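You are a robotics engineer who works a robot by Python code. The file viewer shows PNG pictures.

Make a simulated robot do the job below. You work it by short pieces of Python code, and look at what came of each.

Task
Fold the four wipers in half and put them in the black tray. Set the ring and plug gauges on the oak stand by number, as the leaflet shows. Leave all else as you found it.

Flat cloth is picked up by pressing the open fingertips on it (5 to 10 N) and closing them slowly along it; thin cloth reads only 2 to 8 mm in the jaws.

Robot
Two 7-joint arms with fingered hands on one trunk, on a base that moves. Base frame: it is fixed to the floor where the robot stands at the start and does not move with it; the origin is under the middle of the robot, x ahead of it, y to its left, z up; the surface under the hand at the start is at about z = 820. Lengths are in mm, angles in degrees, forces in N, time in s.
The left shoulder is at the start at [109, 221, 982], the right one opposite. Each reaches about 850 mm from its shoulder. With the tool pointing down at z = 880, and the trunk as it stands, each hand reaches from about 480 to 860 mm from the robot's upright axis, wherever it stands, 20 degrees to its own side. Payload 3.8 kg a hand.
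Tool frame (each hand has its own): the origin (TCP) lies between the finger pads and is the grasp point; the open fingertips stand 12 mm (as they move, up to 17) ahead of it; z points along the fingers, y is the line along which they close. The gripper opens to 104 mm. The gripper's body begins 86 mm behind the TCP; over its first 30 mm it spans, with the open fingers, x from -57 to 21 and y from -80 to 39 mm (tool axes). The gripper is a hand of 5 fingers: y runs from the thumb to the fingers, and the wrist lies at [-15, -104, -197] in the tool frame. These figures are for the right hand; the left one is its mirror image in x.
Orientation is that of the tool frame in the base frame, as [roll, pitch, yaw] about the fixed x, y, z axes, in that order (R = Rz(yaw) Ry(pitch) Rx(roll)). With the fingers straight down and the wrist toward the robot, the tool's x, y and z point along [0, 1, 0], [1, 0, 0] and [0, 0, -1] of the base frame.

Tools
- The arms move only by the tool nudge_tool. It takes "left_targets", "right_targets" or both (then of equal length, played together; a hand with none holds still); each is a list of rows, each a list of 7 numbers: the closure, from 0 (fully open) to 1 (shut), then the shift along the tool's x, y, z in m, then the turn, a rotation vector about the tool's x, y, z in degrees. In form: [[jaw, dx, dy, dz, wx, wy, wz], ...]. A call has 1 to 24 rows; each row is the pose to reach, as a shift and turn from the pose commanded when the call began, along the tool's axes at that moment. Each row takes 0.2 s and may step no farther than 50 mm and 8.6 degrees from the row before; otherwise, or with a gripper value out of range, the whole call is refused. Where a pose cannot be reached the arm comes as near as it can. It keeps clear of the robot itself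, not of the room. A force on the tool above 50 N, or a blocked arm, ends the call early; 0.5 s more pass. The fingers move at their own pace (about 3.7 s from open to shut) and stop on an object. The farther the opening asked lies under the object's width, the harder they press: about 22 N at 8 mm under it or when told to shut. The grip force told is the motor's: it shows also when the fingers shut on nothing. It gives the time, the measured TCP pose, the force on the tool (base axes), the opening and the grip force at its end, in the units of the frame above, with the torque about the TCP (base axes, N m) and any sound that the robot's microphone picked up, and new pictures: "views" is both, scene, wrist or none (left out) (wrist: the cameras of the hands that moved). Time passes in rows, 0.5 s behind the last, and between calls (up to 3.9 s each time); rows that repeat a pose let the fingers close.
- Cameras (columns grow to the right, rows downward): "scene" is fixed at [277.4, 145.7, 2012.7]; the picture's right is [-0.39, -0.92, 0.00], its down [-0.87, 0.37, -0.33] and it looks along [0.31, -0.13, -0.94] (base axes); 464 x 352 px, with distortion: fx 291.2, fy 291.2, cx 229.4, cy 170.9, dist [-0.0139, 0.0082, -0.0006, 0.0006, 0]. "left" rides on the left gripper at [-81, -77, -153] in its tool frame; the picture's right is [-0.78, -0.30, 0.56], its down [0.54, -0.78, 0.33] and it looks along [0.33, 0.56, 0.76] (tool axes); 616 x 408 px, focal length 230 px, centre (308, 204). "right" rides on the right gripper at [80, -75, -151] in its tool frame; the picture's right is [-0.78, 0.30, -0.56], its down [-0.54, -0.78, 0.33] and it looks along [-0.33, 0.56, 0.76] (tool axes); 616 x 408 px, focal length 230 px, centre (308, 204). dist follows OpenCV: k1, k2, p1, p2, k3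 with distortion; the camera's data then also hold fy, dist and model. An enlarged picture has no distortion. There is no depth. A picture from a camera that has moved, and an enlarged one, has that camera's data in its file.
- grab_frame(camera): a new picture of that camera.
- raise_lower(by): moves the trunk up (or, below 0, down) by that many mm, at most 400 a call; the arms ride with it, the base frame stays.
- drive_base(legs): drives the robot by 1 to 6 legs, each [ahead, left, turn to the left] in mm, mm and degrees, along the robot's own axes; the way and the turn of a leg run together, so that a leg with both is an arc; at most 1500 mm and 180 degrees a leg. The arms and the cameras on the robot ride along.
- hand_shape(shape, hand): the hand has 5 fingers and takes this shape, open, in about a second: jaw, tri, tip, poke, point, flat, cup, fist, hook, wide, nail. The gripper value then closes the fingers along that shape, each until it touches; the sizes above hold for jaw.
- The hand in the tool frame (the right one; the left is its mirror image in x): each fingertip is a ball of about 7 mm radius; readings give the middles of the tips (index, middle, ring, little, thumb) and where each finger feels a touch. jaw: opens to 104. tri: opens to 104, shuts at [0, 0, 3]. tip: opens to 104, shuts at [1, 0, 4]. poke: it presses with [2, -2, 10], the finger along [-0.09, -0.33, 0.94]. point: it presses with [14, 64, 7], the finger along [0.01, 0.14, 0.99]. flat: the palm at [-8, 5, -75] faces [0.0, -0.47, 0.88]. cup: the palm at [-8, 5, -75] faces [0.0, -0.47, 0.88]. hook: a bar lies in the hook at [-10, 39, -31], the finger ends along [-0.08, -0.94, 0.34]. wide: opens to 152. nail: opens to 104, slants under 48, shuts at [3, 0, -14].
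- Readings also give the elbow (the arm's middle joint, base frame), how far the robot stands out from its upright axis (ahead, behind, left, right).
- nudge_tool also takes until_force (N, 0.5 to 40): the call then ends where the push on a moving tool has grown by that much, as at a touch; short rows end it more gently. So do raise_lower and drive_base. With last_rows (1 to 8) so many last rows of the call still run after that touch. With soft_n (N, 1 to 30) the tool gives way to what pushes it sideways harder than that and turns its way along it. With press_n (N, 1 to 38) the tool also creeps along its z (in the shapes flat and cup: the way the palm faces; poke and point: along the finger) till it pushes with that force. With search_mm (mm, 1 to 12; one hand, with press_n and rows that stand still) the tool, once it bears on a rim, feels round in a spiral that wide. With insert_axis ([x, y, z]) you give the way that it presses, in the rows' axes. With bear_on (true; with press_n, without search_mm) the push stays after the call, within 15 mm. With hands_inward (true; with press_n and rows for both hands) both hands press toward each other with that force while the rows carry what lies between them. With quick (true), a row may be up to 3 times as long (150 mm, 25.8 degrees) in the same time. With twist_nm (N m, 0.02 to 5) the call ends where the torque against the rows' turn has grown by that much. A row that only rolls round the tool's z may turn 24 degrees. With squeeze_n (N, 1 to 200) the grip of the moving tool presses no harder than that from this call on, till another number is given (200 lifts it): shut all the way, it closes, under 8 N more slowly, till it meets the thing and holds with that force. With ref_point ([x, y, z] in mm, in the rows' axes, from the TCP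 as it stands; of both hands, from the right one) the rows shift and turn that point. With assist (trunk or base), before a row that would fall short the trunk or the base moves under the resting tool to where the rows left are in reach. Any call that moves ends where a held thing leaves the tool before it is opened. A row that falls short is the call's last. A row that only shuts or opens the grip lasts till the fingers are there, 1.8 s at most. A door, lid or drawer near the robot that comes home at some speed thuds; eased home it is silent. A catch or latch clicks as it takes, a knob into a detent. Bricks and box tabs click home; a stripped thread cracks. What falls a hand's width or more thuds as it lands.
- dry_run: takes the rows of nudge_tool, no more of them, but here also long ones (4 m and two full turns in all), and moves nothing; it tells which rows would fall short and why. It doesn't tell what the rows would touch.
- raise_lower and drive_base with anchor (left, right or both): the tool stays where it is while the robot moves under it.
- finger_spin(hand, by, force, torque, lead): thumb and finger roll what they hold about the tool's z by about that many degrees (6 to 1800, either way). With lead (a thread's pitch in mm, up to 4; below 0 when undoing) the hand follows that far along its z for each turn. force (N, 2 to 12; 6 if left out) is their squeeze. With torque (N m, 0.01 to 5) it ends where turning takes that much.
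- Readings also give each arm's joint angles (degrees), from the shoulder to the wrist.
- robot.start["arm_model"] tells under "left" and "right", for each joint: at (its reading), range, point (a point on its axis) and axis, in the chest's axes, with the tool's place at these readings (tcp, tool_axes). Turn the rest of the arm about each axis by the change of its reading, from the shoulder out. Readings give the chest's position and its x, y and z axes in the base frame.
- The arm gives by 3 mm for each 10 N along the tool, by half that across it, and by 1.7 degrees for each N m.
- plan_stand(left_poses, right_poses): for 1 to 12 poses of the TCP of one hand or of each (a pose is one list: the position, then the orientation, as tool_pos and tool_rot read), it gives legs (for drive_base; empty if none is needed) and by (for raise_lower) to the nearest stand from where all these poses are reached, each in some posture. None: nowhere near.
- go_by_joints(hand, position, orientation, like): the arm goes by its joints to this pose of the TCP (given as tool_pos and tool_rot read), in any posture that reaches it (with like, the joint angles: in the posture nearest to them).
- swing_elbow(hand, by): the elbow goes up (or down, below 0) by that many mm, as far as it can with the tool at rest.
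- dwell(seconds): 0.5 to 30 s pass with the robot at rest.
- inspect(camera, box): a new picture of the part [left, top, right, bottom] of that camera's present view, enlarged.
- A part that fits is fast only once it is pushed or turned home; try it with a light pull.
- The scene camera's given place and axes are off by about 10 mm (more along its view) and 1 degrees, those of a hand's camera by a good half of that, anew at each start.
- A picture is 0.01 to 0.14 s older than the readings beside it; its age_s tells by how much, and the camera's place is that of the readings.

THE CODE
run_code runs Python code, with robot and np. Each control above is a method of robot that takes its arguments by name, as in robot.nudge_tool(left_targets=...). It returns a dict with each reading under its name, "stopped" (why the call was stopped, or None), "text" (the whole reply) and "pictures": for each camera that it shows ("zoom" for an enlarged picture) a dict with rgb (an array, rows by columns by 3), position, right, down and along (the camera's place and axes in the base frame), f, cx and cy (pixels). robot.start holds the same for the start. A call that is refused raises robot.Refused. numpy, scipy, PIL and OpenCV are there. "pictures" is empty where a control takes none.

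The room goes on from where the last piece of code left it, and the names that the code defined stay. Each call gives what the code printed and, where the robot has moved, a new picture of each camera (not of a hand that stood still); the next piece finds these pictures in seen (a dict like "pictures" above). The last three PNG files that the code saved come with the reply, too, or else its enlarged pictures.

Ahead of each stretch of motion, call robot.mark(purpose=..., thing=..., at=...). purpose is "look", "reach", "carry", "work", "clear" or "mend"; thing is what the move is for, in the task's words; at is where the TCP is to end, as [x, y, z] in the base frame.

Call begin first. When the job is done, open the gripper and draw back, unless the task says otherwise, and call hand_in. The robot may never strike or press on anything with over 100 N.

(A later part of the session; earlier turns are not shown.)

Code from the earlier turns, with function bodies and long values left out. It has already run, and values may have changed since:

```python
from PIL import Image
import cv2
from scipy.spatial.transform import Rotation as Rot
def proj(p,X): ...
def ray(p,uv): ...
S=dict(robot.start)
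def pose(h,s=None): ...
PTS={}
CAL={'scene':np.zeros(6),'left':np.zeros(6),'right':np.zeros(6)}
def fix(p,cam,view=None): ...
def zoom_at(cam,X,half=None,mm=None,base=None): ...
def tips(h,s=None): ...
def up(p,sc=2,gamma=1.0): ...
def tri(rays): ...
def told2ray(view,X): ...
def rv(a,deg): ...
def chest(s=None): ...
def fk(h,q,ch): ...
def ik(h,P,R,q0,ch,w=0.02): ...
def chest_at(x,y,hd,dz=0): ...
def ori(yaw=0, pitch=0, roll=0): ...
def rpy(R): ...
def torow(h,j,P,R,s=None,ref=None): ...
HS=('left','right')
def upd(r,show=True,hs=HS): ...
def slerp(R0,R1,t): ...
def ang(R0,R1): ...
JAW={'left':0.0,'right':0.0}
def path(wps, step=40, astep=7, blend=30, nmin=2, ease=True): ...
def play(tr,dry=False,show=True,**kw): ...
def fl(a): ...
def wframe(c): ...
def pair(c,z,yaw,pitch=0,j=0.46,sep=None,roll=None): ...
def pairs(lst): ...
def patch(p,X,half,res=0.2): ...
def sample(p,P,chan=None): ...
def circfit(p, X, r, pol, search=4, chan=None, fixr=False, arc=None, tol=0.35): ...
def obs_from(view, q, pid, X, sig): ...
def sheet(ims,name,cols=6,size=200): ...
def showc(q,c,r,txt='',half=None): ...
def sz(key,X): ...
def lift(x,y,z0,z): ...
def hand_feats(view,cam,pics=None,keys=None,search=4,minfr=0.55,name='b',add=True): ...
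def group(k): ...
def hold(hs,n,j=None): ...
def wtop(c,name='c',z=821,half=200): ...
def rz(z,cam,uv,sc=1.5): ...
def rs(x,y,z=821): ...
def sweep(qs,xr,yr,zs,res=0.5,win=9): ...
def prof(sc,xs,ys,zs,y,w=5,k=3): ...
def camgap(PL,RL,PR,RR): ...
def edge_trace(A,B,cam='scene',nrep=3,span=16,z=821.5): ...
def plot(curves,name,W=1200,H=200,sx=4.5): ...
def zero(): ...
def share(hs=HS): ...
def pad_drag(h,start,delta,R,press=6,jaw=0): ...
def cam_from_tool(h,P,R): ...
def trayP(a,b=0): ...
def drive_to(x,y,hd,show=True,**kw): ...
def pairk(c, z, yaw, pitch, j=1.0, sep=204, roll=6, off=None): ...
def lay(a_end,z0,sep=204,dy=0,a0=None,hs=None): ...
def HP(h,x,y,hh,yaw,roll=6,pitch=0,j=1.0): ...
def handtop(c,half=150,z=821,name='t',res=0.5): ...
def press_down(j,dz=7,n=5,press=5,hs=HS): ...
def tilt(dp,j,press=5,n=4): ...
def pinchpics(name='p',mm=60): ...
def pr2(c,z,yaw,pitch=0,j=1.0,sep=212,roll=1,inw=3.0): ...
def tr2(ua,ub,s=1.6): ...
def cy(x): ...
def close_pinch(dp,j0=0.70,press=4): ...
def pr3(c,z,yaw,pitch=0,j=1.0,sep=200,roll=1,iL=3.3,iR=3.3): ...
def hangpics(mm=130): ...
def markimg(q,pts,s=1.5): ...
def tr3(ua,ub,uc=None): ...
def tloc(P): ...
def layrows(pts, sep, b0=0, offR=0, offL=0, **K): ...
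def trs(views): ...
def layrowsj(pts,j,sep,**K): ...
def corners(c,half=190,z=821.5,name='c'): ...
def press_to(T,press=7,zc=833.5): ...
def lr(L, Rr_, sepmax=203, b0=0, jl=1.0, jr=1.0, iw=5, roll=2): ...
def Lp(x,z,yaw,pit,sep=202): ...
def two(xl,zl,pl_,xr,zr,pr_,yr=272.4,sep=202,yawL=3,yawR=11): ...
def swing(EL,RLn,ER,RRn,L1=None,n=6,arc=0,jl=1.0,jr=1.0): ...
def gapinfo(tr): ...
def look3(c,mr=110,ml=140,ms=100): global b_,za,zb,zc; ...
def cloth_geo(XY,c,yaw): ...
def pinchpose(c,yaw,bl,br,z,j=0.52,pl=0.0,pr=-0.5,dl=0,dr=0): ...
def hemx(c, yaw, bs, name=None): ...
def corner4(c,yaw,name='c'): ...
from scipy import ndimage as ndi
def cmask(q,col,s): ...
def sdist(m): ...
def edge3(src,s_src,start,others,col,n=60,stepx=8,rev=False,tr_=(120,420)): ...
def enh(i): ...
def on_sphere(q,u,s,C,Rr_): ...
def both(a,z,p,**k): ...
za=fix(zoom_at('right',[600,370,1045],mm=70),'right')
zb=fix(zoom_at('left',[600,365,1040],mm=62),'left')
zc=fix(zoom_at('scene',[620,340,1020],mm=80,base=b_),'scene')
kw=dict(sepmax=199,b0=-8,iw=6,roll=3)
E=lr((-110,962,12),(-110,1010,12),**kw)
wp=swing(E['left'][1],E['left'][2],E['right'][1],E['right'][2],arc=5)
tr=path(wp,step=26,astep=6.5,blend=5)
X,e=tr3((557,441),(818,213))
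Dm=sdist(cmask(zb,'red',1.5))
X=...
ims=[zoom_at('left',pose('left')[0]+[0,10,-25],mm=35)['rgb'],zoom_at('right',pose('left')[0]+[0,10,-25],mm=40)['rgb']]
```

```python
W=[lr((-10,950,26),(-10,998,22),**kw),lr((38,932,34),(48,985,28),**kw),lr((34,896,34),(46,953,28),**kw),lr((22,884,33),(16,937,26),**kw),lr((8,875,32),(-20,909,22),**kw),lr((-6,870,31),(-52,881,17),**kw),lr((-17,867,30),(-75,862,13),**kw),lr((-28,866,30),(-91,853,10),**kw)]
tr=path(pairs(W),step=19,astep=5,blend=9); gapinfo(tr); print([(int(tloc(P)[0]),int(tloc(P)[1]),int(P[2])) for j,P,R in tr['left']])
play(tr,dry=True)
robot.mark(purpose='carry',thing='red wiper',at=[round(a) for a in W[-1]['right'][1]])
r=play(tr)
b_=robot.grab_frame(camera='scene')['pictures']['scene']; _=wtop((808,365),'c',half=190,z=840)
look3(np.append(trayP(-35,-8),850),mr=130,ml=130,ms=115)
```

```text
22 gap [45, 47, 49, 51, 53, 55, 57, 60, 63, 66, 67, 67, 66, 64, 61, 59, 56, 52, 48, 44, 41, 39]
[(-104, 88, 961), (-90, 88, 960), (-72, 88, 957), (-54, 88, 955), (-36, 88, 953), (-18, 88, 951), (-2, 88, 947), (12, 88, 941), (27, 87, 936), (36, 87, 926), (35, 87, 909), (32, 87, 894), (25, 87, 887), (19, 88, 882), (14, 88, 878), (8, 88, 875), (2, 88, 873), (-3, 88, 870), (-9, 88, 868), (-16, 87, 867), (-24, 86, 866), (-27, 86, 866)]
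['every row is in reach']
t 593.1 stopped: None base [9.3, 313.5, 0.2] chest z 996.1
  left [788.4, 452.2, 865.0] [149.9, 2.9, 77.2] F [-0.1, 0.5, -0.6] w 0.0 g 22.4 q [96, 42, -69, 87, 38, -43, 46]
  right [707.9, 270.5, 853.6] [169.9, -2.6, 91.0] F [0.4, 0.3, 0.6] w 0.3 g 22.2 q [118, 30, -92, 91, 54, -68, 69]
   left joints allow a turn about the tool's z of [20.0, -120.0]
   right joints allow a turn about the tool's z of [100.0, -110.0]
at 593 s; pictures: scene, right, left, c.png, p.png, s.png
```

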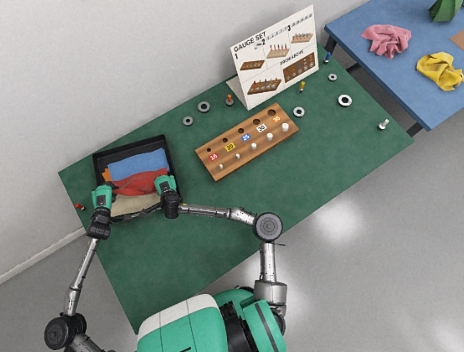

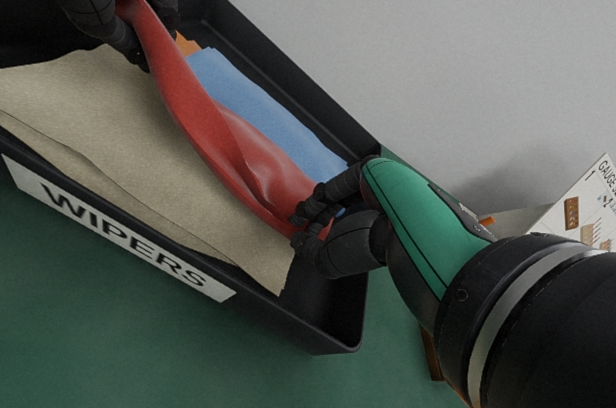

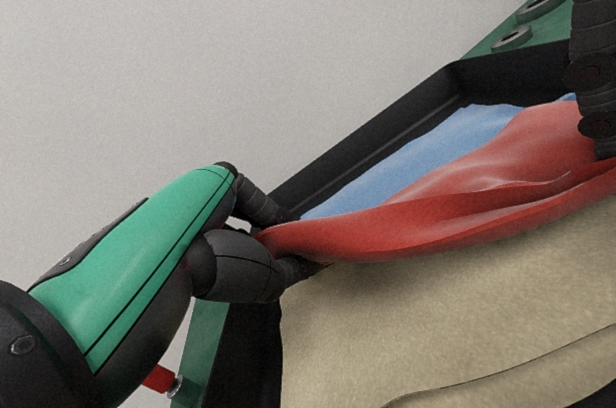

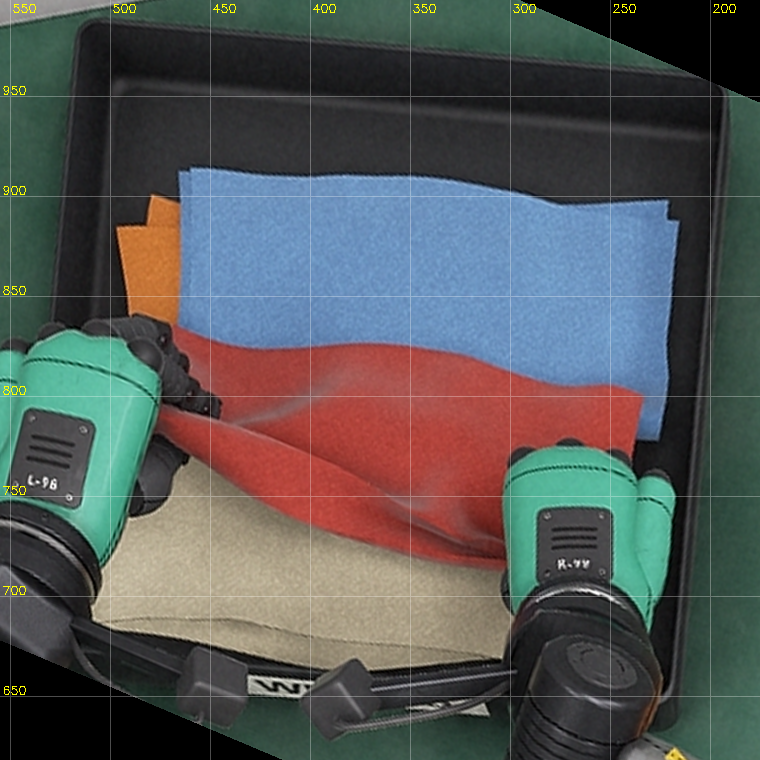

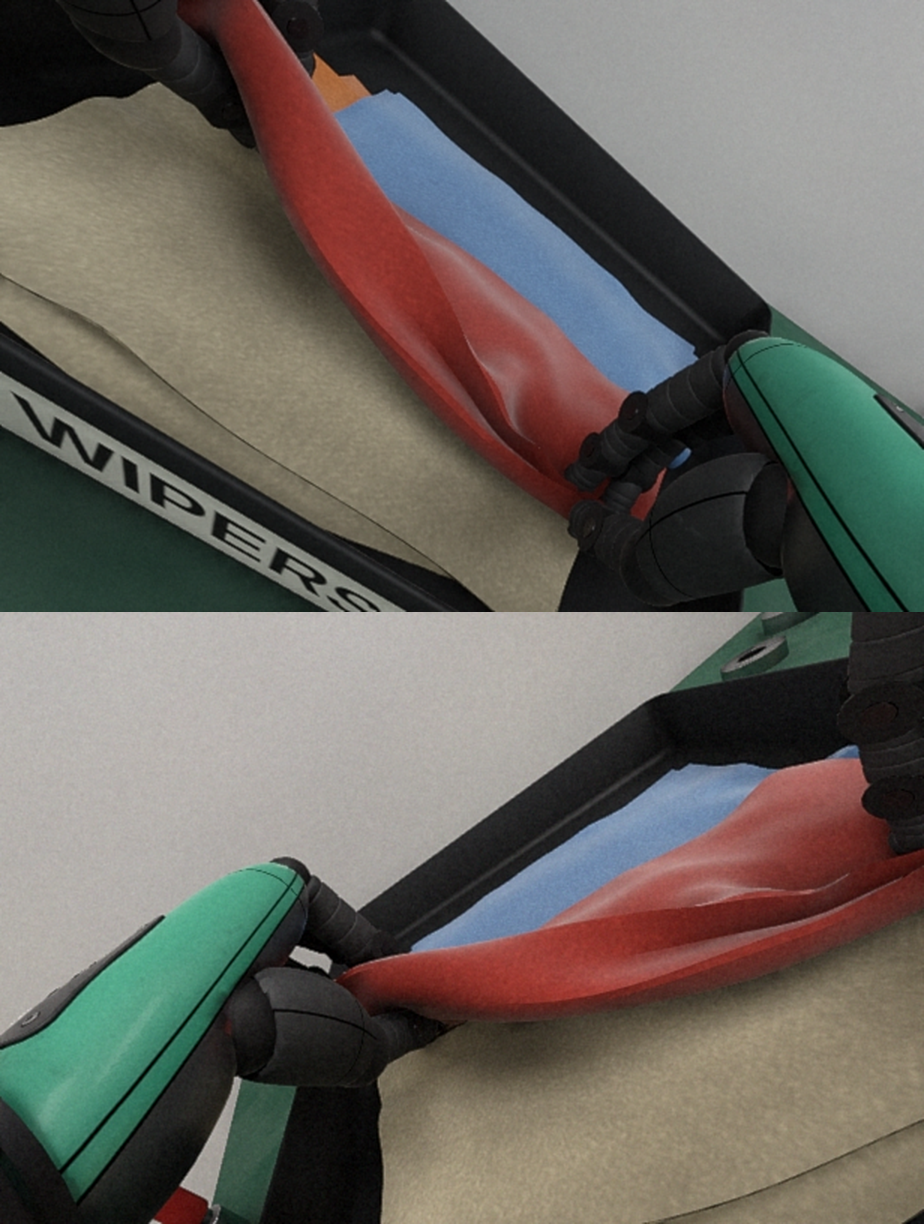

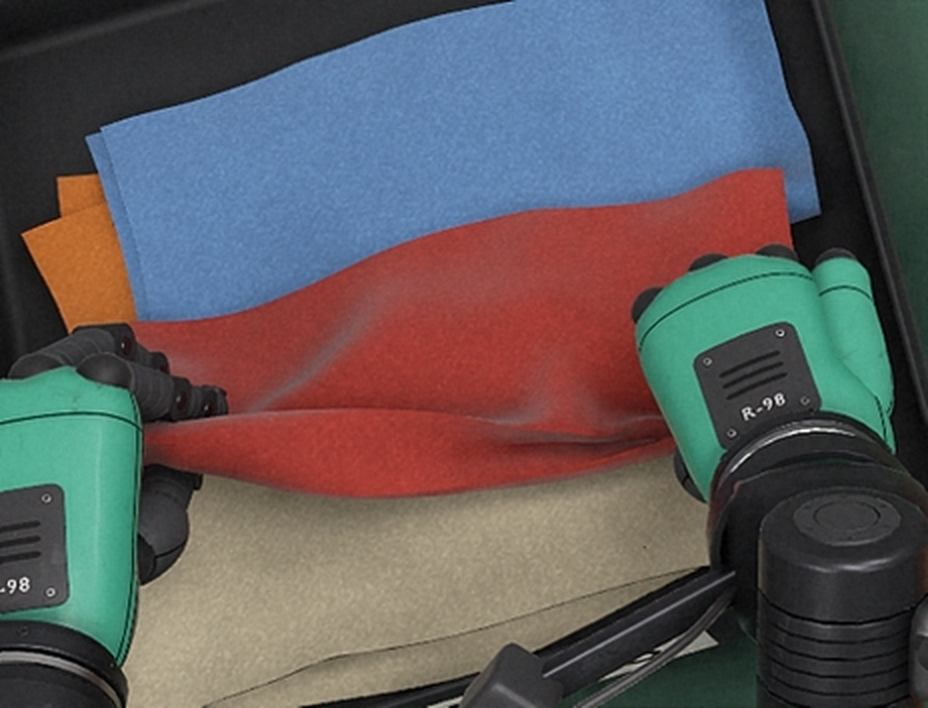

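```python
robot.mark(purpose='clear',thing='red wiper',at=[620,280,960])
k2=dict(sepmax=200,b0=-8,iw=6,roll=3,jl=0.58,jr=0.62)
A=lr((-31,871,28),(-90,859,9),**k2)
tr={h:[(A[h][0],pose(h)[0]+(A[h][1]-pose(h)[0])*t,slerp(pose(h)[1],A[h][2],t)) for t in (0.1,0.25,0.45,0.65,0.85,1.0,1.0)] for h in HS}
JAW['left']=0.58; JAW['right']=0.62
W=[A,lr((-62,873,23),(-93,880,8),**k2),lr((-95,886,16),(-102,905,7),**k2),lr((-125,920,9),(-125,930,6),**k2),lr((-195,960,3),(-195,960,3),**k2)]
t2=path(pairs(W),step=19,astep=4,blend=8)
tr={h:tr[h]+t2[h][1:] for h in HS}; gapinfo(tr); print([(int(tloc(P)[0]),int(P[2])) for j,P,R in tr['left']])
r=play(tr)
b_=robot.grab_frame(camera='scene')['pictures']['scene']; _=wtop((808,365),'c',half=190,z=840)
look3(np.append(trayP(-35,-8),850),mr=130,ml=130,ms=115)
```

```text
19 gap [39, 39, 39, 39, 39, 39, 39, 41, 45, 46, 45, 42, 38, 36, 34, 33, 32, 32, 32]
[(-27, 865), (-28, 866), (-29, 867), (-29, 868), (-30, 870), (-31, 871), (-31, 871), (-40, 871), (-58, 873), (-75, 878), (-92, 885), (-105, 897), (-117, 911), (-130, 923), (-146, 932), (-162, 941), (-177, 950), (-189, 956), (-194, 960)]
t 597.5 stopped: None base [9.2, 313.4, 0.2] chest z 996.9
  left [622.1, 474.6, 960.6] [177.2, 2.8, 78.6] F [0.0, 0.5, -0.6] w 43.5 g 0.1 q [112, 50, -64, 104, 74, -84, 40]
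  right [603.4, 275.1, 959.1] [177.1, -3.2, 91.0] F [0.6, 0.2, 0.2] w 39.4 g 0.0 q [129, 34, -83, 103, 73, -86, 69]
   left joints allow a turn about the tool's z of [110.0, -130.0]
   right joints allow a turn about the tool's z of [110.0, -140.0]
at 597 s; pictures: scene, right, left, c.png, p.png, s.png
```

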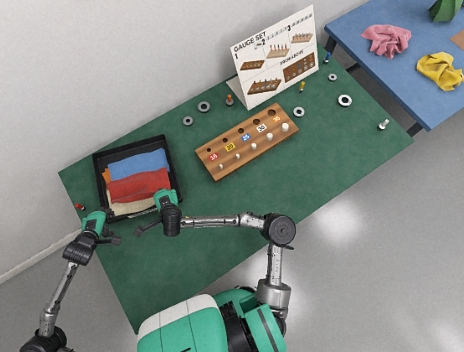

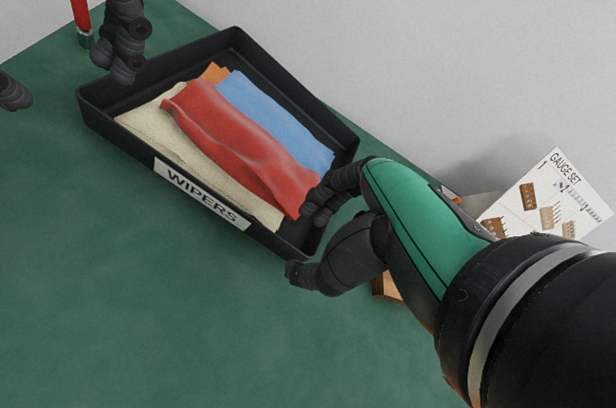

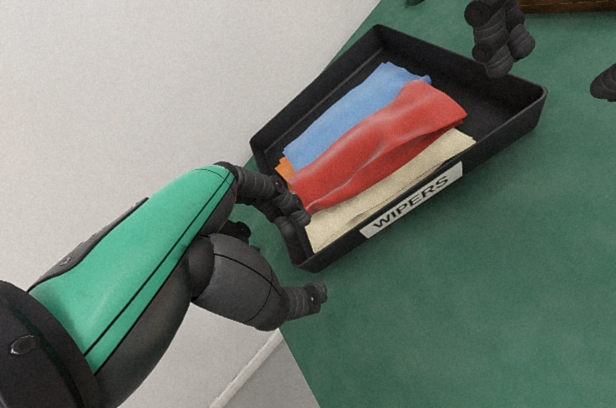

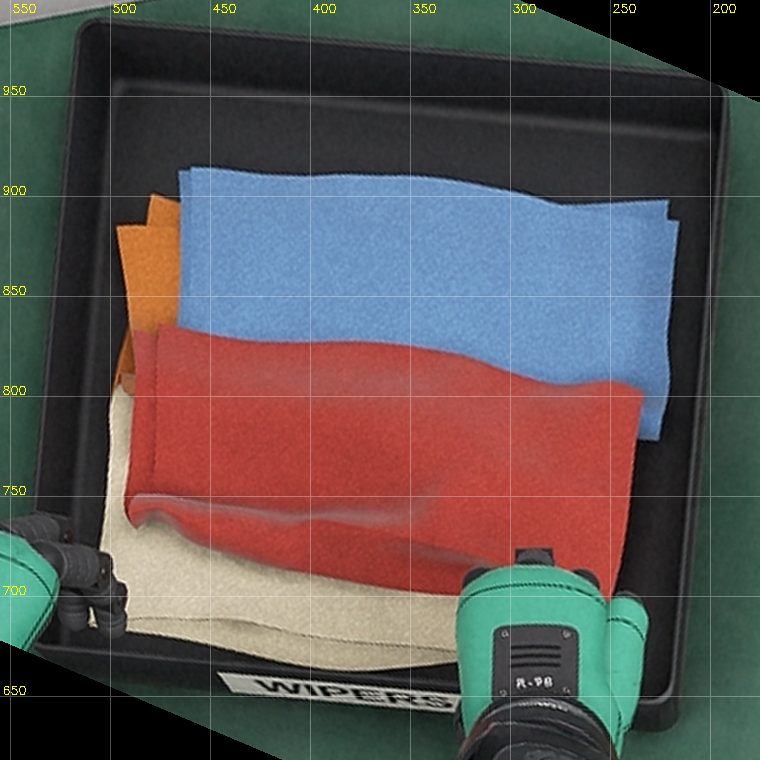

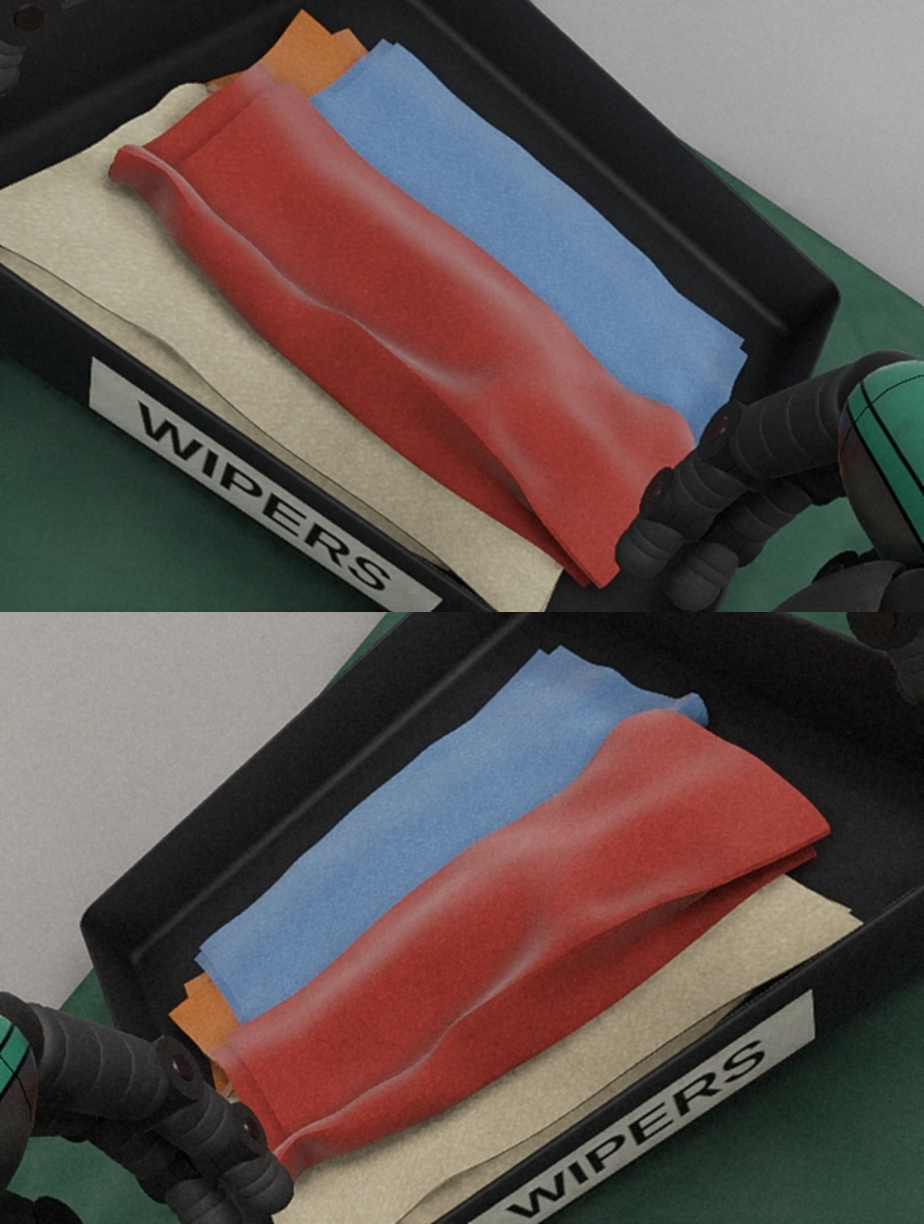

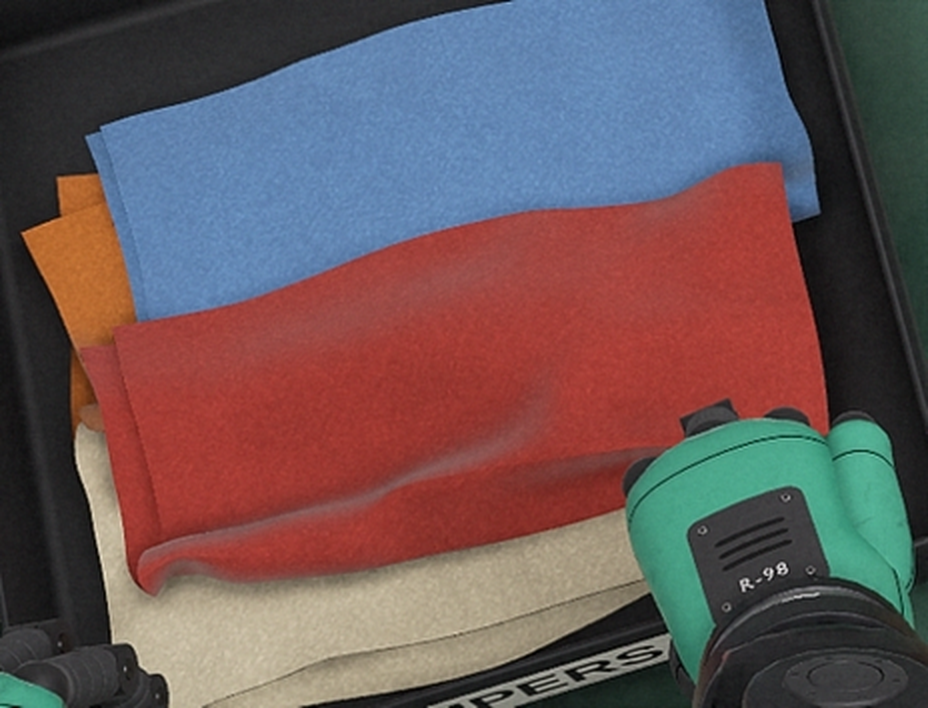

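```python
for nm,v in [('foldR top',[(za,(602,588),1.5),(zb,(830,220),1.5)]),('foldR low',[(za,(585,585),1.5),(zb,(816,243),1.5)]),('foldL',[(za,(110,174),1.5),(zc,(153,597),2)]),('foldLtop',[(za,(128,146),1.5),(zc,(145,550),2)]),
             ('hemL top',[(za,(277,78),1.5),(zb,(228,433),1.5),(zc,(114,327),2)]),('hemL bot',[(za,(260,62),1.5),(zb,(212,446),1.5),(zc,(79,346),2)]),('hemR',[(za,(695,440),1.5),(zb,(672,97),1.5),(zc,(780,163),2)]),('blueFL',[(za,(397,43),1.5),(zb,(203,333),1.5),(zc,(100,126),2)])]:
    X,e=trs(v); print(nm,X.round(1),tloc(X).round(),np.round(e,1))
qs=[fix(zoom_at(h,np.append(trayP(-45,-8),850),mm=110),h) for h in HS]
zs=np.arange(818,885,0.8)
xs,ys,H_,Q_,sc=sweep(qs,(670,930),(240,490),zs,res=0.6,win=9)
Image.fromarray(np.vstack([prof(sc,xs,ys,zs,y,k=3,w=8) for y in (470,430,380,330,280)])).save('z.png')
```

```text
foldR top [709.2 243.6 818. ] [ -87. -130.] [0.9 0.9]
foldR low [710.2 249.2 810.8] [ -87. -124.] [1.2 1.2]
foldL [732.9 486.2 842.2] [-86. 114.] [1. 1.]
foldLtop [749.1 486.9 843. ] [-70. 116.] [2. 2.]
hemL top [841.5 480.6 828.4] [ 23. 118.] [2.1 1.8 2.4]
hemL bot [837.7 490.4 833. ] [ 18. 128.] [2.3 2.  0.4]
hemR [803.4 232.6 832.7] [   8. -132.] [2.4 4.  2.1]
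blueFL [920.9 461.9 827.3] [103. 107.] [0.9 0.9 1.1]
at 597 s; pictures: z.png
```

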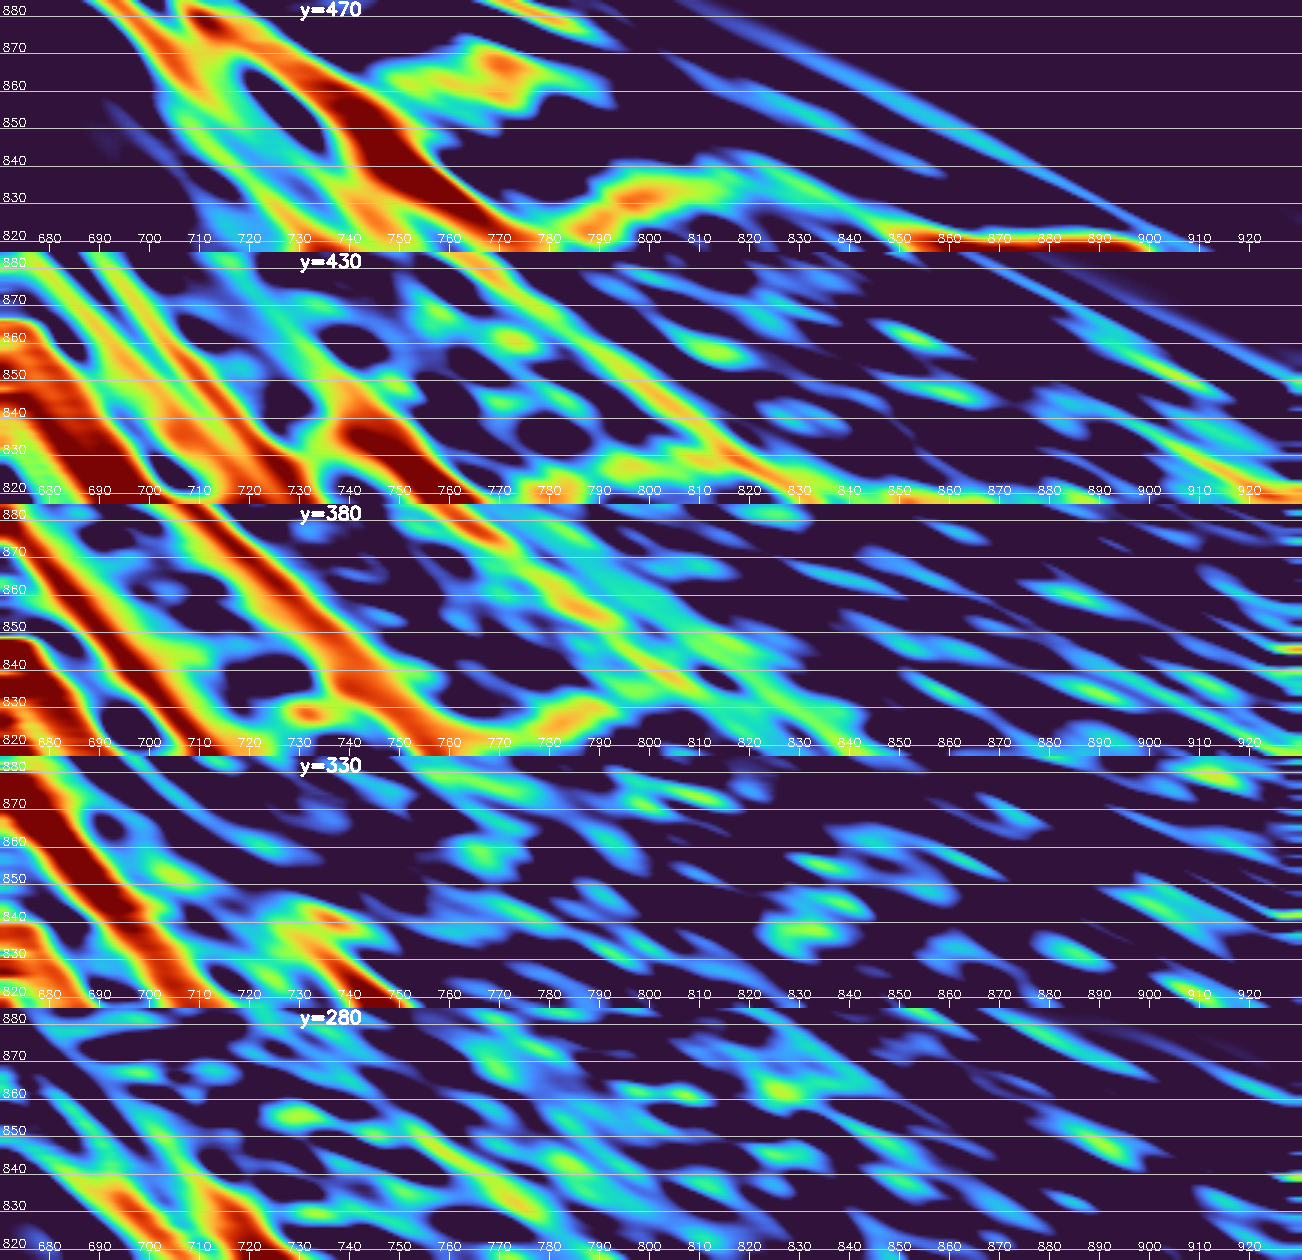

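```python
z=robot.inspect(camera='scene',box=[226,0,326,110])['pictures']['zoom']; print(z['rgb'].shape)
Image.fromarray(z['rgb']).resize((z['rgb'].shape[1]*3,z['rgb'].shape[0]*3),Image.LANCZOS).save('s.png')
```

```text
(354, 464, 3)
at 597 s; pictures: s.png
```

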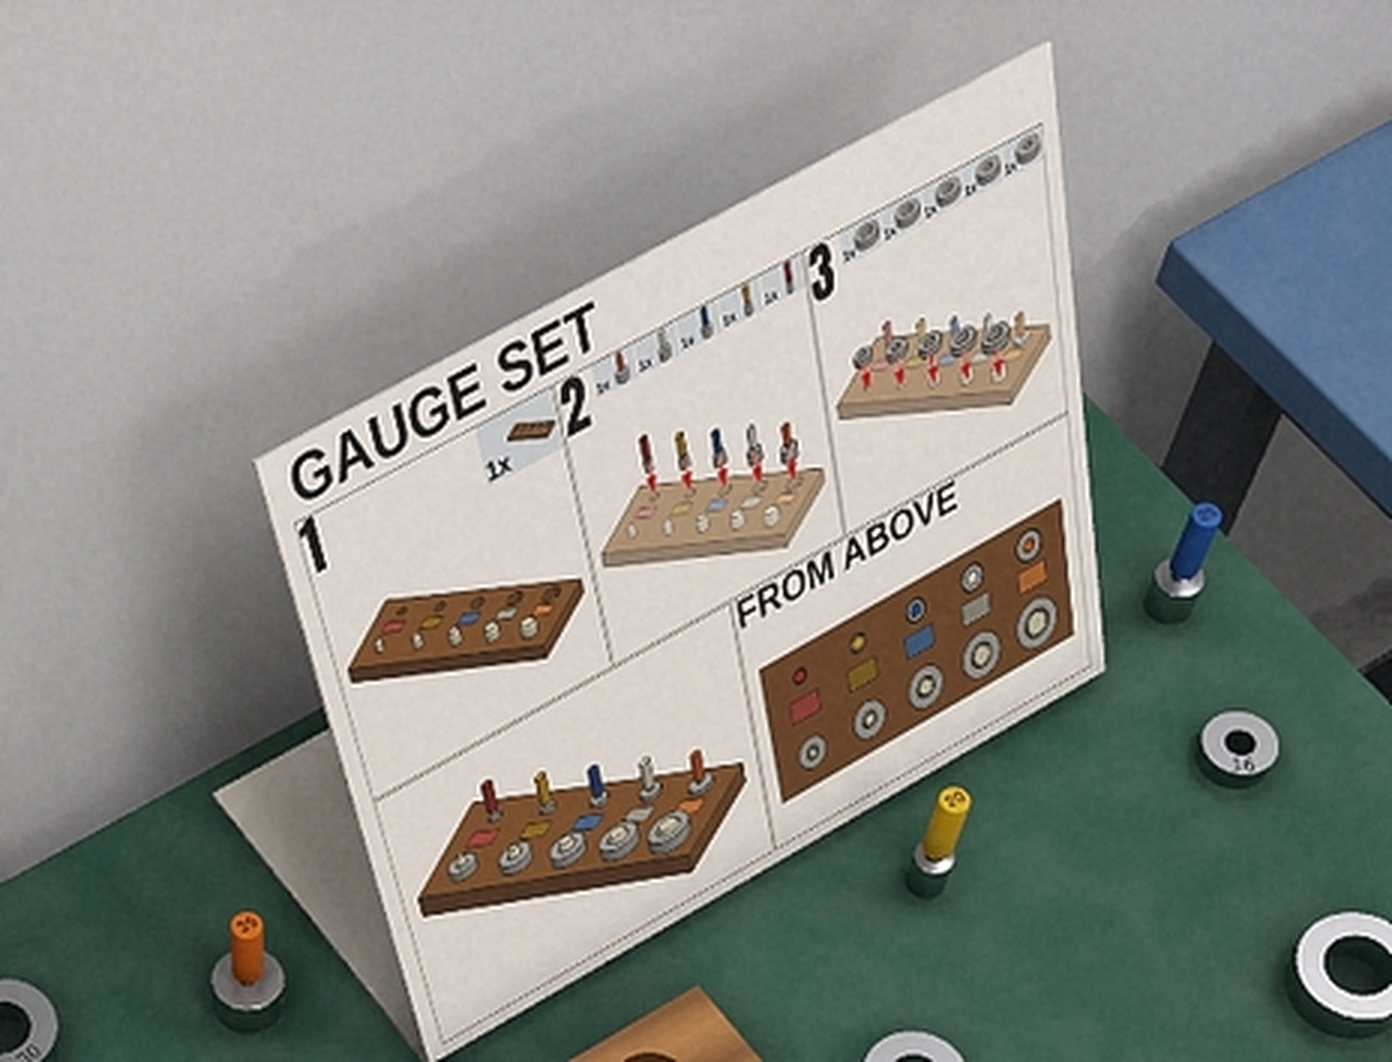

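```python
for k in list(S):
    if k.startswith('stopped in'): del S[k]
print({k:S[k] for k in S if not k.startswith(('left','right'))})
print(robot.start['text'][:3000])
PTS['r16']=np.array([936.5,-659,829.]); PTS['r35']=np.array([798.7,-647,833.])
def rpy(R): return [float(a) for a in Rot.from_matrix(R).as_euler('xyz',degrees=True)]
for nm,h,P,R in [('p35','left',[1000.5,-143.5,868],ori(10)),('p25','right',[1034,-676,868],ori(0)),('r30','left',[1026,-24,830],ori(0)),('h35','right',[866,-295,880],ori(10))]:
    r_=robot.plan_stand(**{h+'_poses':[[float(a) for a in P]+rpy(R)]}); print(nm,{k:v for k,v in r_.items() if k in('legs','by')},r_['text'][:300])
```

```text
left_joint angles: [146.1, 52.5, -80.8, 122.7, 93.5, -97.4, 70.8]\nleft_elbow: [269.9, 435.1, 1102.9]\nright_tool_pos: [491.4, -345.6, 993.6]\nright_tool_rot: [-179.7, -0.4, 90.1]\nright_contact_force: [0.0, 0.0, 0.0]\nright_moment: [0.0, 0.0, 0.0]\nright_width: 103.7\nright_grasp_force: 0.0\nright_shape: jaw\nright_fingertips: [[6.2, 58.0, 3.6], [-11.4, 58.5, 4.5], [-29.2, 59.6, -0.6], [-43.0, 56.2, -18.9], [0.3, -59.5, 1.8]]\nright_joint angles: [31.1, 102.0, 21.5, 116.9, 97.7, -80.4, 31.2]\nright_elbow: [122.7, -503.8, 1057.0]\ntrunk travel left (down, up): [-85.0, 372.0]\nrobot x, y, heading: [1.1, 1.2, 0.1]\nstands out: [570.0, 320.0, 500.0, 580.0]\nchest position: [72.0, 0.1, 995.7]\nchest axes: [[0.9363, 0.0001, -0.3512], [0.0, 1.0, 0.0], [0.3512, 0.0, 0.9363]]', 'time_s': 597.5, 'trunk travel left (down, up)': [-86.0, 371.0], 'robot x, y, heading': [9.2, 313.4, 0.2], 'stands out': [680.0, 390.0, 500.0, 430.0], 'chest position': [82.4, 314.5, 996.9], 'chest axes': [[0.937, 0.0053, -0.3493], [-0.0057, 1.0, -0.0001], [0.3493, 0.0021, 0.937]], 'pictures': {'scene': {'position': array([ 277.4,  145.7, 2012.7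]), 'right': array([-0.4, -0.9,  0. ]), 'down': array([-0.9,  0.4, -0.3]), 'along': array([ 0.3, -0.1, -0.9]), 'f': 291.2, 'cx': 229.4, 'cy': 170.9, 'fy': 291.2, 'dist': array([-0.,  0., -0.,  0.,  0.]), 'model': 'radial', 'age_s': 0.045, 'rgb': array([[[221, 217, 217],
        [218, 216, 213],
        [218, 214, 213],
        ...,
        [117, 151, 118],
        [137, 167, 148],
        [ 50,  74,  76]],

       [[219, 216, 216],
        [217, 216, 214],
        [220, 217, 216],
        ...,
        [124, 157, 128],
        [129, 158, 145],
        [ 45,  70,  76]],

       [[215, 211, 212],
        [216, 215, 214],
        [218, 214, 214],
        ...,
        [129, 158, 134],
        [ 73, 100,  94],
        [ 50,  74,  85]],

       ...,

       [[125, 124, 122],
        [124, 122, 123],
        [126, 124, 124],
        ...,
        [218, 214, 216],
        [214, 213, 213],
        [214, 211, 211]],

       [[125, 121, 121],
        [124, 120, 122],
        [127, 124, 125],
        ...,
        [218, 215, 216],
        [212, 211, 212],
        [214, 212, 212]],

       [[126, 122, 124],
        [126, 123, 123],
        [124, 123, 122],
        ...,
        [214, 212, 213],
        [212, 210, 213],
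        [212, 208, 210]]], shape=(352, 464, 3), dtype=uint8)}, 'right': {'position': array([ 416.4, -266.7, 1145.3]), 'right': array([ 0.3, -0.8,  0.5]), 'down': array([-0.8, -0.5, -0.3]), 'along': array([ 0.6, -0.3, -0.8]), 'f': 230.1, 'cx': 308.0, 'cy': 204.0, 'age_s': 0.028, 'rgb': array([[[ 61, 102,  85],
        [ 59,  99,  81],
        [ 55,  96,  79],
        ...,
        [194, 196, 194],
        [193, 195, 193],
        [194, 195, 195]],

       [[ 62, 101,  84],
        [ 60, 100,  82],
        [ 59,  99,  82],
        ...,
        [196, 197, 198],
        [196, 197, 197],
        [196, 196, 196]],

       [[ 60,  98,  83],
        [ 59,  99,  82],
        [ 60, 100,  83],
        ...,
        [198, 200, 201],
        [198, 198, 198],
        [199, 199, 197]],

       ...,

       [[ 67, 140, 117],
        [ 68, 140, 120],
        [ 67, 139, 118],
        ...,
        [ 20,  20,  19],
        [ 22,  21,  22],
        [ 20,  20,  19]],

       [[ 67, 141, 118],
        [ 67, 140, 118],
        [ 67, 139, 116],
        ...,
        [ 23,  22,  21],
        [ 23,  20,  22],
        [ 23,  21,  21]],

       [[ 73, 145, 122],
        [ 66, 140, 117],
        [ 66, 139, 116],
        ...,
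        [ 25,  24,  23],
        [ 25,  24,  24],
        [ 23,  22,  22]]], shape=(408, 616, 3), dtype=uint8)}, 'left': {'position': array([ 382.6,   41.9, 1174.3]), 'right': array([-0.3, -0.8, -0.6]), 'down': array([-0.8,  0.5, -0.3]), 'along': array([ 0.6,  0.3, -0.8]), 'f': 230.1, 'cx': 308.0, 'cy': 204.0, 'age_s': 0.036, 'rgb': array([[[190, 183, 179],
        [196, 192, 189],
        [194, 192, 186],
        ...,
        [122, 155, 186],
        [132, 165, 193],
        [128, 162, 192]],

       [[189, 183, 181],
        [189, 185, 182],
        [188, 184, 180],
        ...,
        [124, 157, 187],
        [130, 162, 193],
        [127, 159, 189]],

       [[189, 185, 181],
        [189, 185, 180],
        [187, 181, 178],
        ...,
        [125, 159, 190],
        [123, 156, 187],
        [123, 155, 186]],

       ...,

       [[ 47,  45,  47],
        [ 56,  53,  56],
        [ 74,  73,  76],
        ...,
        [ 14,  21,  22],
        [ 16,  23,  20],
        [ 16,  20,  19]],

       [[ 49,  45,  49],
        [ 50,  47,  51],
        [ 61,  60,  63],
        ...,
        [ 14,  16,  19],
        [ 19,  21,  19],
        [ 22,  21,  21]],

       [[ 60,  55,  58],
        [ 52,  50,  49],
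        [ 54,  52,  54],
        ...,
        [ 22,  19,  21],
        [ 22,  20,  21],
        [ 23,  21,  22]]], shape=(408, 616, 3), dtype=uint8)}}, 'arm_model': {'left': {'at': [146.05, 52.46, -80.81, 122.71, 93.5, -97.45, 70.78], 'range': [[-66.0, 170.0], [-23.0, 147.0], [-147.0, 147.0], [2.0, 144.0], [-164.0, 164.0], [-115.0, 115.0], [-172.0, 172.0]], 'point': [[39.6, 152.1, 0.2], [39.6, 221.1, 0.2], [69.4, 290.6, 44.4], [147.9, 434.9, 169.6], [168.9, 346.9, 230.6], [185.0, 138.5, 308.3], [231.4, 138.7, 278.8]], 'axis': [[0.0, -1.0, 0.0], [-0.8297, 0.0, 0.5582], [-0.3401, -0.7929, -0.5055], [0.8898, -0.0974, -0.4459], [-0.0723, 0.9346, -0.3484], [-0.5041, -0.3356, -0.7958], [-0.844, -0.004, 0.5364]], 'slides': [False, False, False, False, False, False, False], 'tcp': [352.2, 124.2, 160.3], 'tool_axes': [[-0.0071, 1.0, -0.0036], [0.9363, 0.0079, 0.3512], [0.3512, -0.0009, -0.9363]]}, 'right': {'at': [31.08, 102.0, 21.45, 116.88, 97.67, -80.38, 31.2], 'range': [[-66.0, 170.0], [-23.0, 147.0], [-147.0, 147.0], [2.0, 144.0], [-164.0, 164.0], [-115.0, 115.0], [-172.0, 172.0]], 'point': [[39.6, -152.0, 0.2], [39.6, -221.1, 0.2], [30.2, -306.8, 15.8], [26.4, -504.4, 75.4], [94.1, -475.7, 155.9], [226.7, -362.0, 294.5], [273.0, -361.6, 264.8]], 'axis': [[0.0, -1.0, 0.0], [-0.8563, 0.0, -0.5165], [-0.1074, -0.9781, 0.178], [-0.7834, 0.1935, 0.5906], [0.5946, 0.51, 0.6216], [0.2839, -0.8564, 0.4312], [0.841, 0.0064, -0.541]], 'slides': [False, False, False, False, False, False, False], 'tcp': [392.9, -345.5, 145.7], 'tool_axes': [[-0.0042, 1.0, 0.0052], [0.9382, 0.0022, 0.3461], [0.3461, 0.0063, -0.9382]]}}}
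time_s: 0.0
left_tool_pos: [458.4, 124.0, 1021.7]
left_tool_rot: [180.0, 0.0, 90.5]
left_contact_force: [0.0, 0.0, 0.0]
left_moment: [0.0, 0.0, 0.0]
left_width: 103.7
left_grasp_force: 0.0
left_shape: jaw
left_fingertips: [[-6.6, 57.4, 2.5], [10.8, 59.0, 4.6], [27.2, 59.6, 0.3], [41.8, 57.1, -19.2], [0.5, -60.2, 1.8]]
left_joint angles: [146.1, 52.5, -80.8, 122.7, 93.5, -97.4, 70.8]
left_elbow: [269.9, 435.1, 1102.9]
right_tool_pos: [491.4, -345.6, 993.6]
right_tool_rot: [-179.7, -0.4, 90.1]
right_contact_force: [0.0, 0.0, 0.0]
right_moment: [0.0, 0.0, 0.0]
right_width: 103.7
right_grasp_force: 0.0
right_shape: jaw
right_fingertips: [[6.2, 58.0, 3.6], [-11.4, 58.5, 4.5], [-29.2, 59.6, -0.6], [-43.0, 56.2, -18.9], [0.3, -59.5, 1.8]]
right_joint angles: [31.1, 102.0, 21.5, 116.9, 97.7, -80.4, 31.2]
right_elbow: [122.7, -503.8, 1057.0]
trunk travel left (down, up): [-85.0, 372.0]
robot x, y, heading: [1.1, 1.2, 0.1]
stands out: [570.0, 320.0, 500.0, 580.0]
chest position: [72.0, 0.1, 995.7]
chest axes: [[0.9363, 0.0001, -0.3512], [0.0, 1.0, 0.0], [0.3512, 0.0, 0.9363]]
p35 {'legs': [[225.0, -600.0, 0.0], [0.0, 0.0, -30.0]], 'by': 100.0} legs: [[225.0, -600.0, 0.0], [0.0, 0.0, -30.0]]
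by: 100.0
p25 {'legs': [[300.0, -750.0, 0.0], [0.0, 0.0, 15.0]], 'by': 100.0} legs: [[300.0, -750.0, 0.0], [0.0, 0.0, 15.0]]
by: 100.0
r30 {'legs': [[225.0, -600.0, 0.0], [0.0, 0.0, -30.0]], 'by': 100.0} legs: [[225.0, -600.0, 0.0], [0.0, 0.0, -30.0]]
by: 100.0
h35 {'legs': [[150.0, -300.0, 0.0], [0.0, 0.0, 15.0]], 'by': 0.0} legs: [[150.0, -300.0, 0.0], [0.0, 0.0, 15.0]]
by: 0.0
at 597 s; pictures: scene
```

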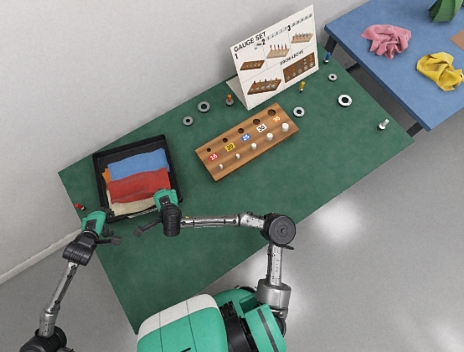

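```python
def dtab(x,y): return (x-345)*0.985+y*0.174
def pstand(L=None,R_=None):
    a={}
    if L: a['left_poses']=[[float(v) for v in P]+rpy(R) for P,R in L]
    if R_: a['right_poses']=[[float(v) for v in P]+rpy(R) for P,R in R_]
    r_=robot.plan_stand(**a); b=np.array(S['robot x, y, heading'],float)
    if r_.get('legs') is None: return r_['text'][:200]
    for l in r_['legs']:
        b[:2]+=(rv([0,0,1],b[2])@[l[0],l[1],0])[:2]; b[2]+=l[2]
    return b.round().tolist(),'d',round(dtab(*b[:2])),'by',r_['by']
for x in (900,950,1000,1050,1100,1150,1200,1300):
    print(x,pstand(R_=[([x,-100,850],ori(10))]),pstand(L=[([x,-100,850],ori(10))]))
print('p16',pstand(L=[([771,611,868],ori(0))]))
```

```text
900 ([160.0, 14.0, 15.0], 'd', -180, 'by', 0.0) ([161.0, -211.0, -15.0], 'd', -218, 'by', 0.0)
950 ([236.0, -61.0, 15.0], 'd', -118, 'by', 100.0) ([236.0, -211.0, -15.0], 'd', -144, 'by', 100.0)
1000 ([236.0, -136.0, 30.0], 'd', -131, 'by', 100.0) ([236.0, -286.0, -30.0], 'd', -157, 'by', 100.0)
1050 ([236.0, -286.0, 60.0], 'd', -157, 'by', 100.0) ([236.0, -286.0, -60.0], 'd', -157, 'by', 100.0)
1100 ([236.0, -286.0, 60.0], 'd', -157, 'by', 100.0) ([236.0, -286.0, -60.0], 'd', -157, 'by', 100.0)
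1150 legs: None
by: None legs: None
by: None
1200 legs: None
by: None legs: None
by: None
1300 legs: None
by: None legs: None
by: None
p16 ([9.0, 313.0, -15.0], 'd', -276, 'by', 0.0)
at 597 s; pictures: scene
```

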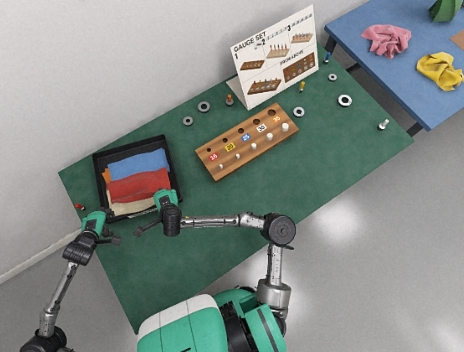

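```python
def stand_at(y,d): return 345+(d-y*0.174)/0.985
Q0=np.array([100,25,-72,60,30,-50,55.])
def reach(h,P,R,b,dz=0):
    ch=chest_at(b[0],b[1],b[2],dz); q,e1,e2=ik(h,np.array(P,float),R,Q0,ch); return q,e1,e2
def elb(h,P,R,b):
    q,e1,e2=reach(h,P,R,b); return round(q[3]) if e1<0.5 and e2<0.5 else -round(e1)
for nm,P in [('r30',[1026,-24,829]),('r20',[986,70,828]),('p35',[1000.5,-143.5,862])]:
    for h in HS:
        for hd in ((10,-5,-15) if h=='left' else (10,25,35)):
            out=[]
            for y in range(-450,151,75):
                b=(stand_at(y,-190),y,hd); sh=np.array(b[:2])+(rv([0,0,1],hd)@[109,221 if h=='left' else -221,0])[:2]
                yaw=np.degrees(np.arctan2(P[1]-sh[1],P[0]-sh[0]))
                out.append((y,elb(h,P,ori(yaw),b)))
            print(nm,h,hd,out)
```

```text
r30 left 10 [(-450, -10), (-375, -9), (-300, -11), (-225, -17), (-150, -27), (-75, -42), (0, -61), (75, -89), (150, -125)]
r30 left -5 [(-450, 44), (-375, 48), (-300, 47), (-225, 40), (-150, 20), (-75, -10), (0, -25), (75, -45), (150, -72)]
r30 left -15 [(-450, 58), (-375, 62), (-300, 63), (-225, 59), (-150, 52), (-75, 37), (0, -6), (75, -23), (150, -46)]
r30 right 10 [(-450, -100), (-375, -70), (-300, -48), (-225, -32), (-150, -20), (-75, -13), (0, -9), (75, -9), (150, -12)]
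r30 right 25 [(-450, -54), (-375, -32), (-300, -15), (-225, -3), (-150, 36), (-75, 45), (0, 48), (75, 47), (150, 39)]
r30 right 35 [(-450, -31), (-375, -12), (-300, 26), (-225, 48), (-150, 57), (-75, 62), (0, 63), (75, 60), (150, 52)]
r20 left 10 [(-450, -6), (-375, -1), (-300, 21), (-225, 13), (-150, -5), (-75, -13), (0, -26), (75, -43), (150, -67)]
r20 left -5 [(-450, 46), (-375, 55), (-300, 59), (-225, 60), (-150, 56), (-75, 47), (0, 28), (75, -10), (150, -28)]
r20 left -15 [(-450, 56), (-375, 65), (-300, 70), (-225, 72), (-150, 70), (-75, 65), (0, 55), (75, 37), (150, -9)]
r20 right 10 [(-450, -139), (-375, -98), (-300, -65), (-225, -42), (-150, -25), (-75, -13), (0, -5), (75, 14), (150, 22)]
r20 right 25 [(-450, -82), (-375, -51), (-300, -28), (-225, -10), (-150, 29), (-75, 47), (0, 56), (75, 60), (150, 59)]
r20 right 35 [(-450, -54), (-375, -28), (-300, -8), (-225, 38), (-150, 55), (-75, 65), (0, 70), (75, 72), (150, 70)]
p35 left 10 [(-450, 40), (-375, 31), (-300, -3), (-225, -14), (-150, -28), (-75, -49), (0, -78), (75, -116), (150, -163)]
p35 left -5 [(-450, 68), (-375, 65), (-300, 59), (-225, 47), (-150, 14), (-75, -16), (0, -36), (75, -63), (150, -98)]
p35 left -15 [(-450, 78), (-375, 77), (-300, 73), (-225, 65), (-150, 52), (-75, 25), (0, -16), (75, -38), (150, -68)]
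p35 right 10 [(-450, -35), (-375, -19), (-300, -7), (-225, 25), (-150, 38), (-75, 42), (0, 39), (75, 29), (150, -5)]
p35 right 25 [(-450, -6), (-375, 40), (-300, 55), (-225, 63), (-150, 67), (-75, 68), (0, 65), (75, 57), (150, 44)]
p35 right 35 [(-450, 45), (-375, 61), (-300, 71), (-225, 76), (-150, 78), (-75, 77), (0, 73), (75, 66), (150, 53)]
at 597 s; pictures: none, as the robot has not moved
```

```python
def tipover(cam,h,dl=(0,0,0),mm=45,s=1.5,c=None):
    p,R=pose(h); q=fix(zoom_at(cam,p if c is None else c,mm=mm),cam); im=markimg(q,{},s)
    im=np.clip(im.astype(float)*1.7,0,255).astype(np.uint8)
    for X in tips(h)[[0,1,4]]+R@np.array(dl,float):
        u=proj(q,X)*s; rr=7*q['f']/((X-q['position'])@q['along'])*s
        cv2.circle(im,(int(u[0]),int(u[1])),int(rr),(0,255,255),1); cv2.circle(im,(int(u[0]),int(u[1])),2,(0,255,255),-1)
    return im,q
print({k:np.round(v,2).tolist() for k,v in CAL.items()})
a1,q1=tipover('left','left'); a2,q2=tipover('right','right')
Image.fromarray(np.vstack([a1,a2])).save('p.png')
```

```text
{'scene': [-3.09, -0.7, 12.86, 0.77, -0.53, 0.16], 'left': [2.69, -0.11, 7.25, -0.09, -0.1, -0.2], 'right': [1.34, -0.8, -14.66, -0.17, 0.28, -0.32]}
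at 597 s; pictures: p.png
```

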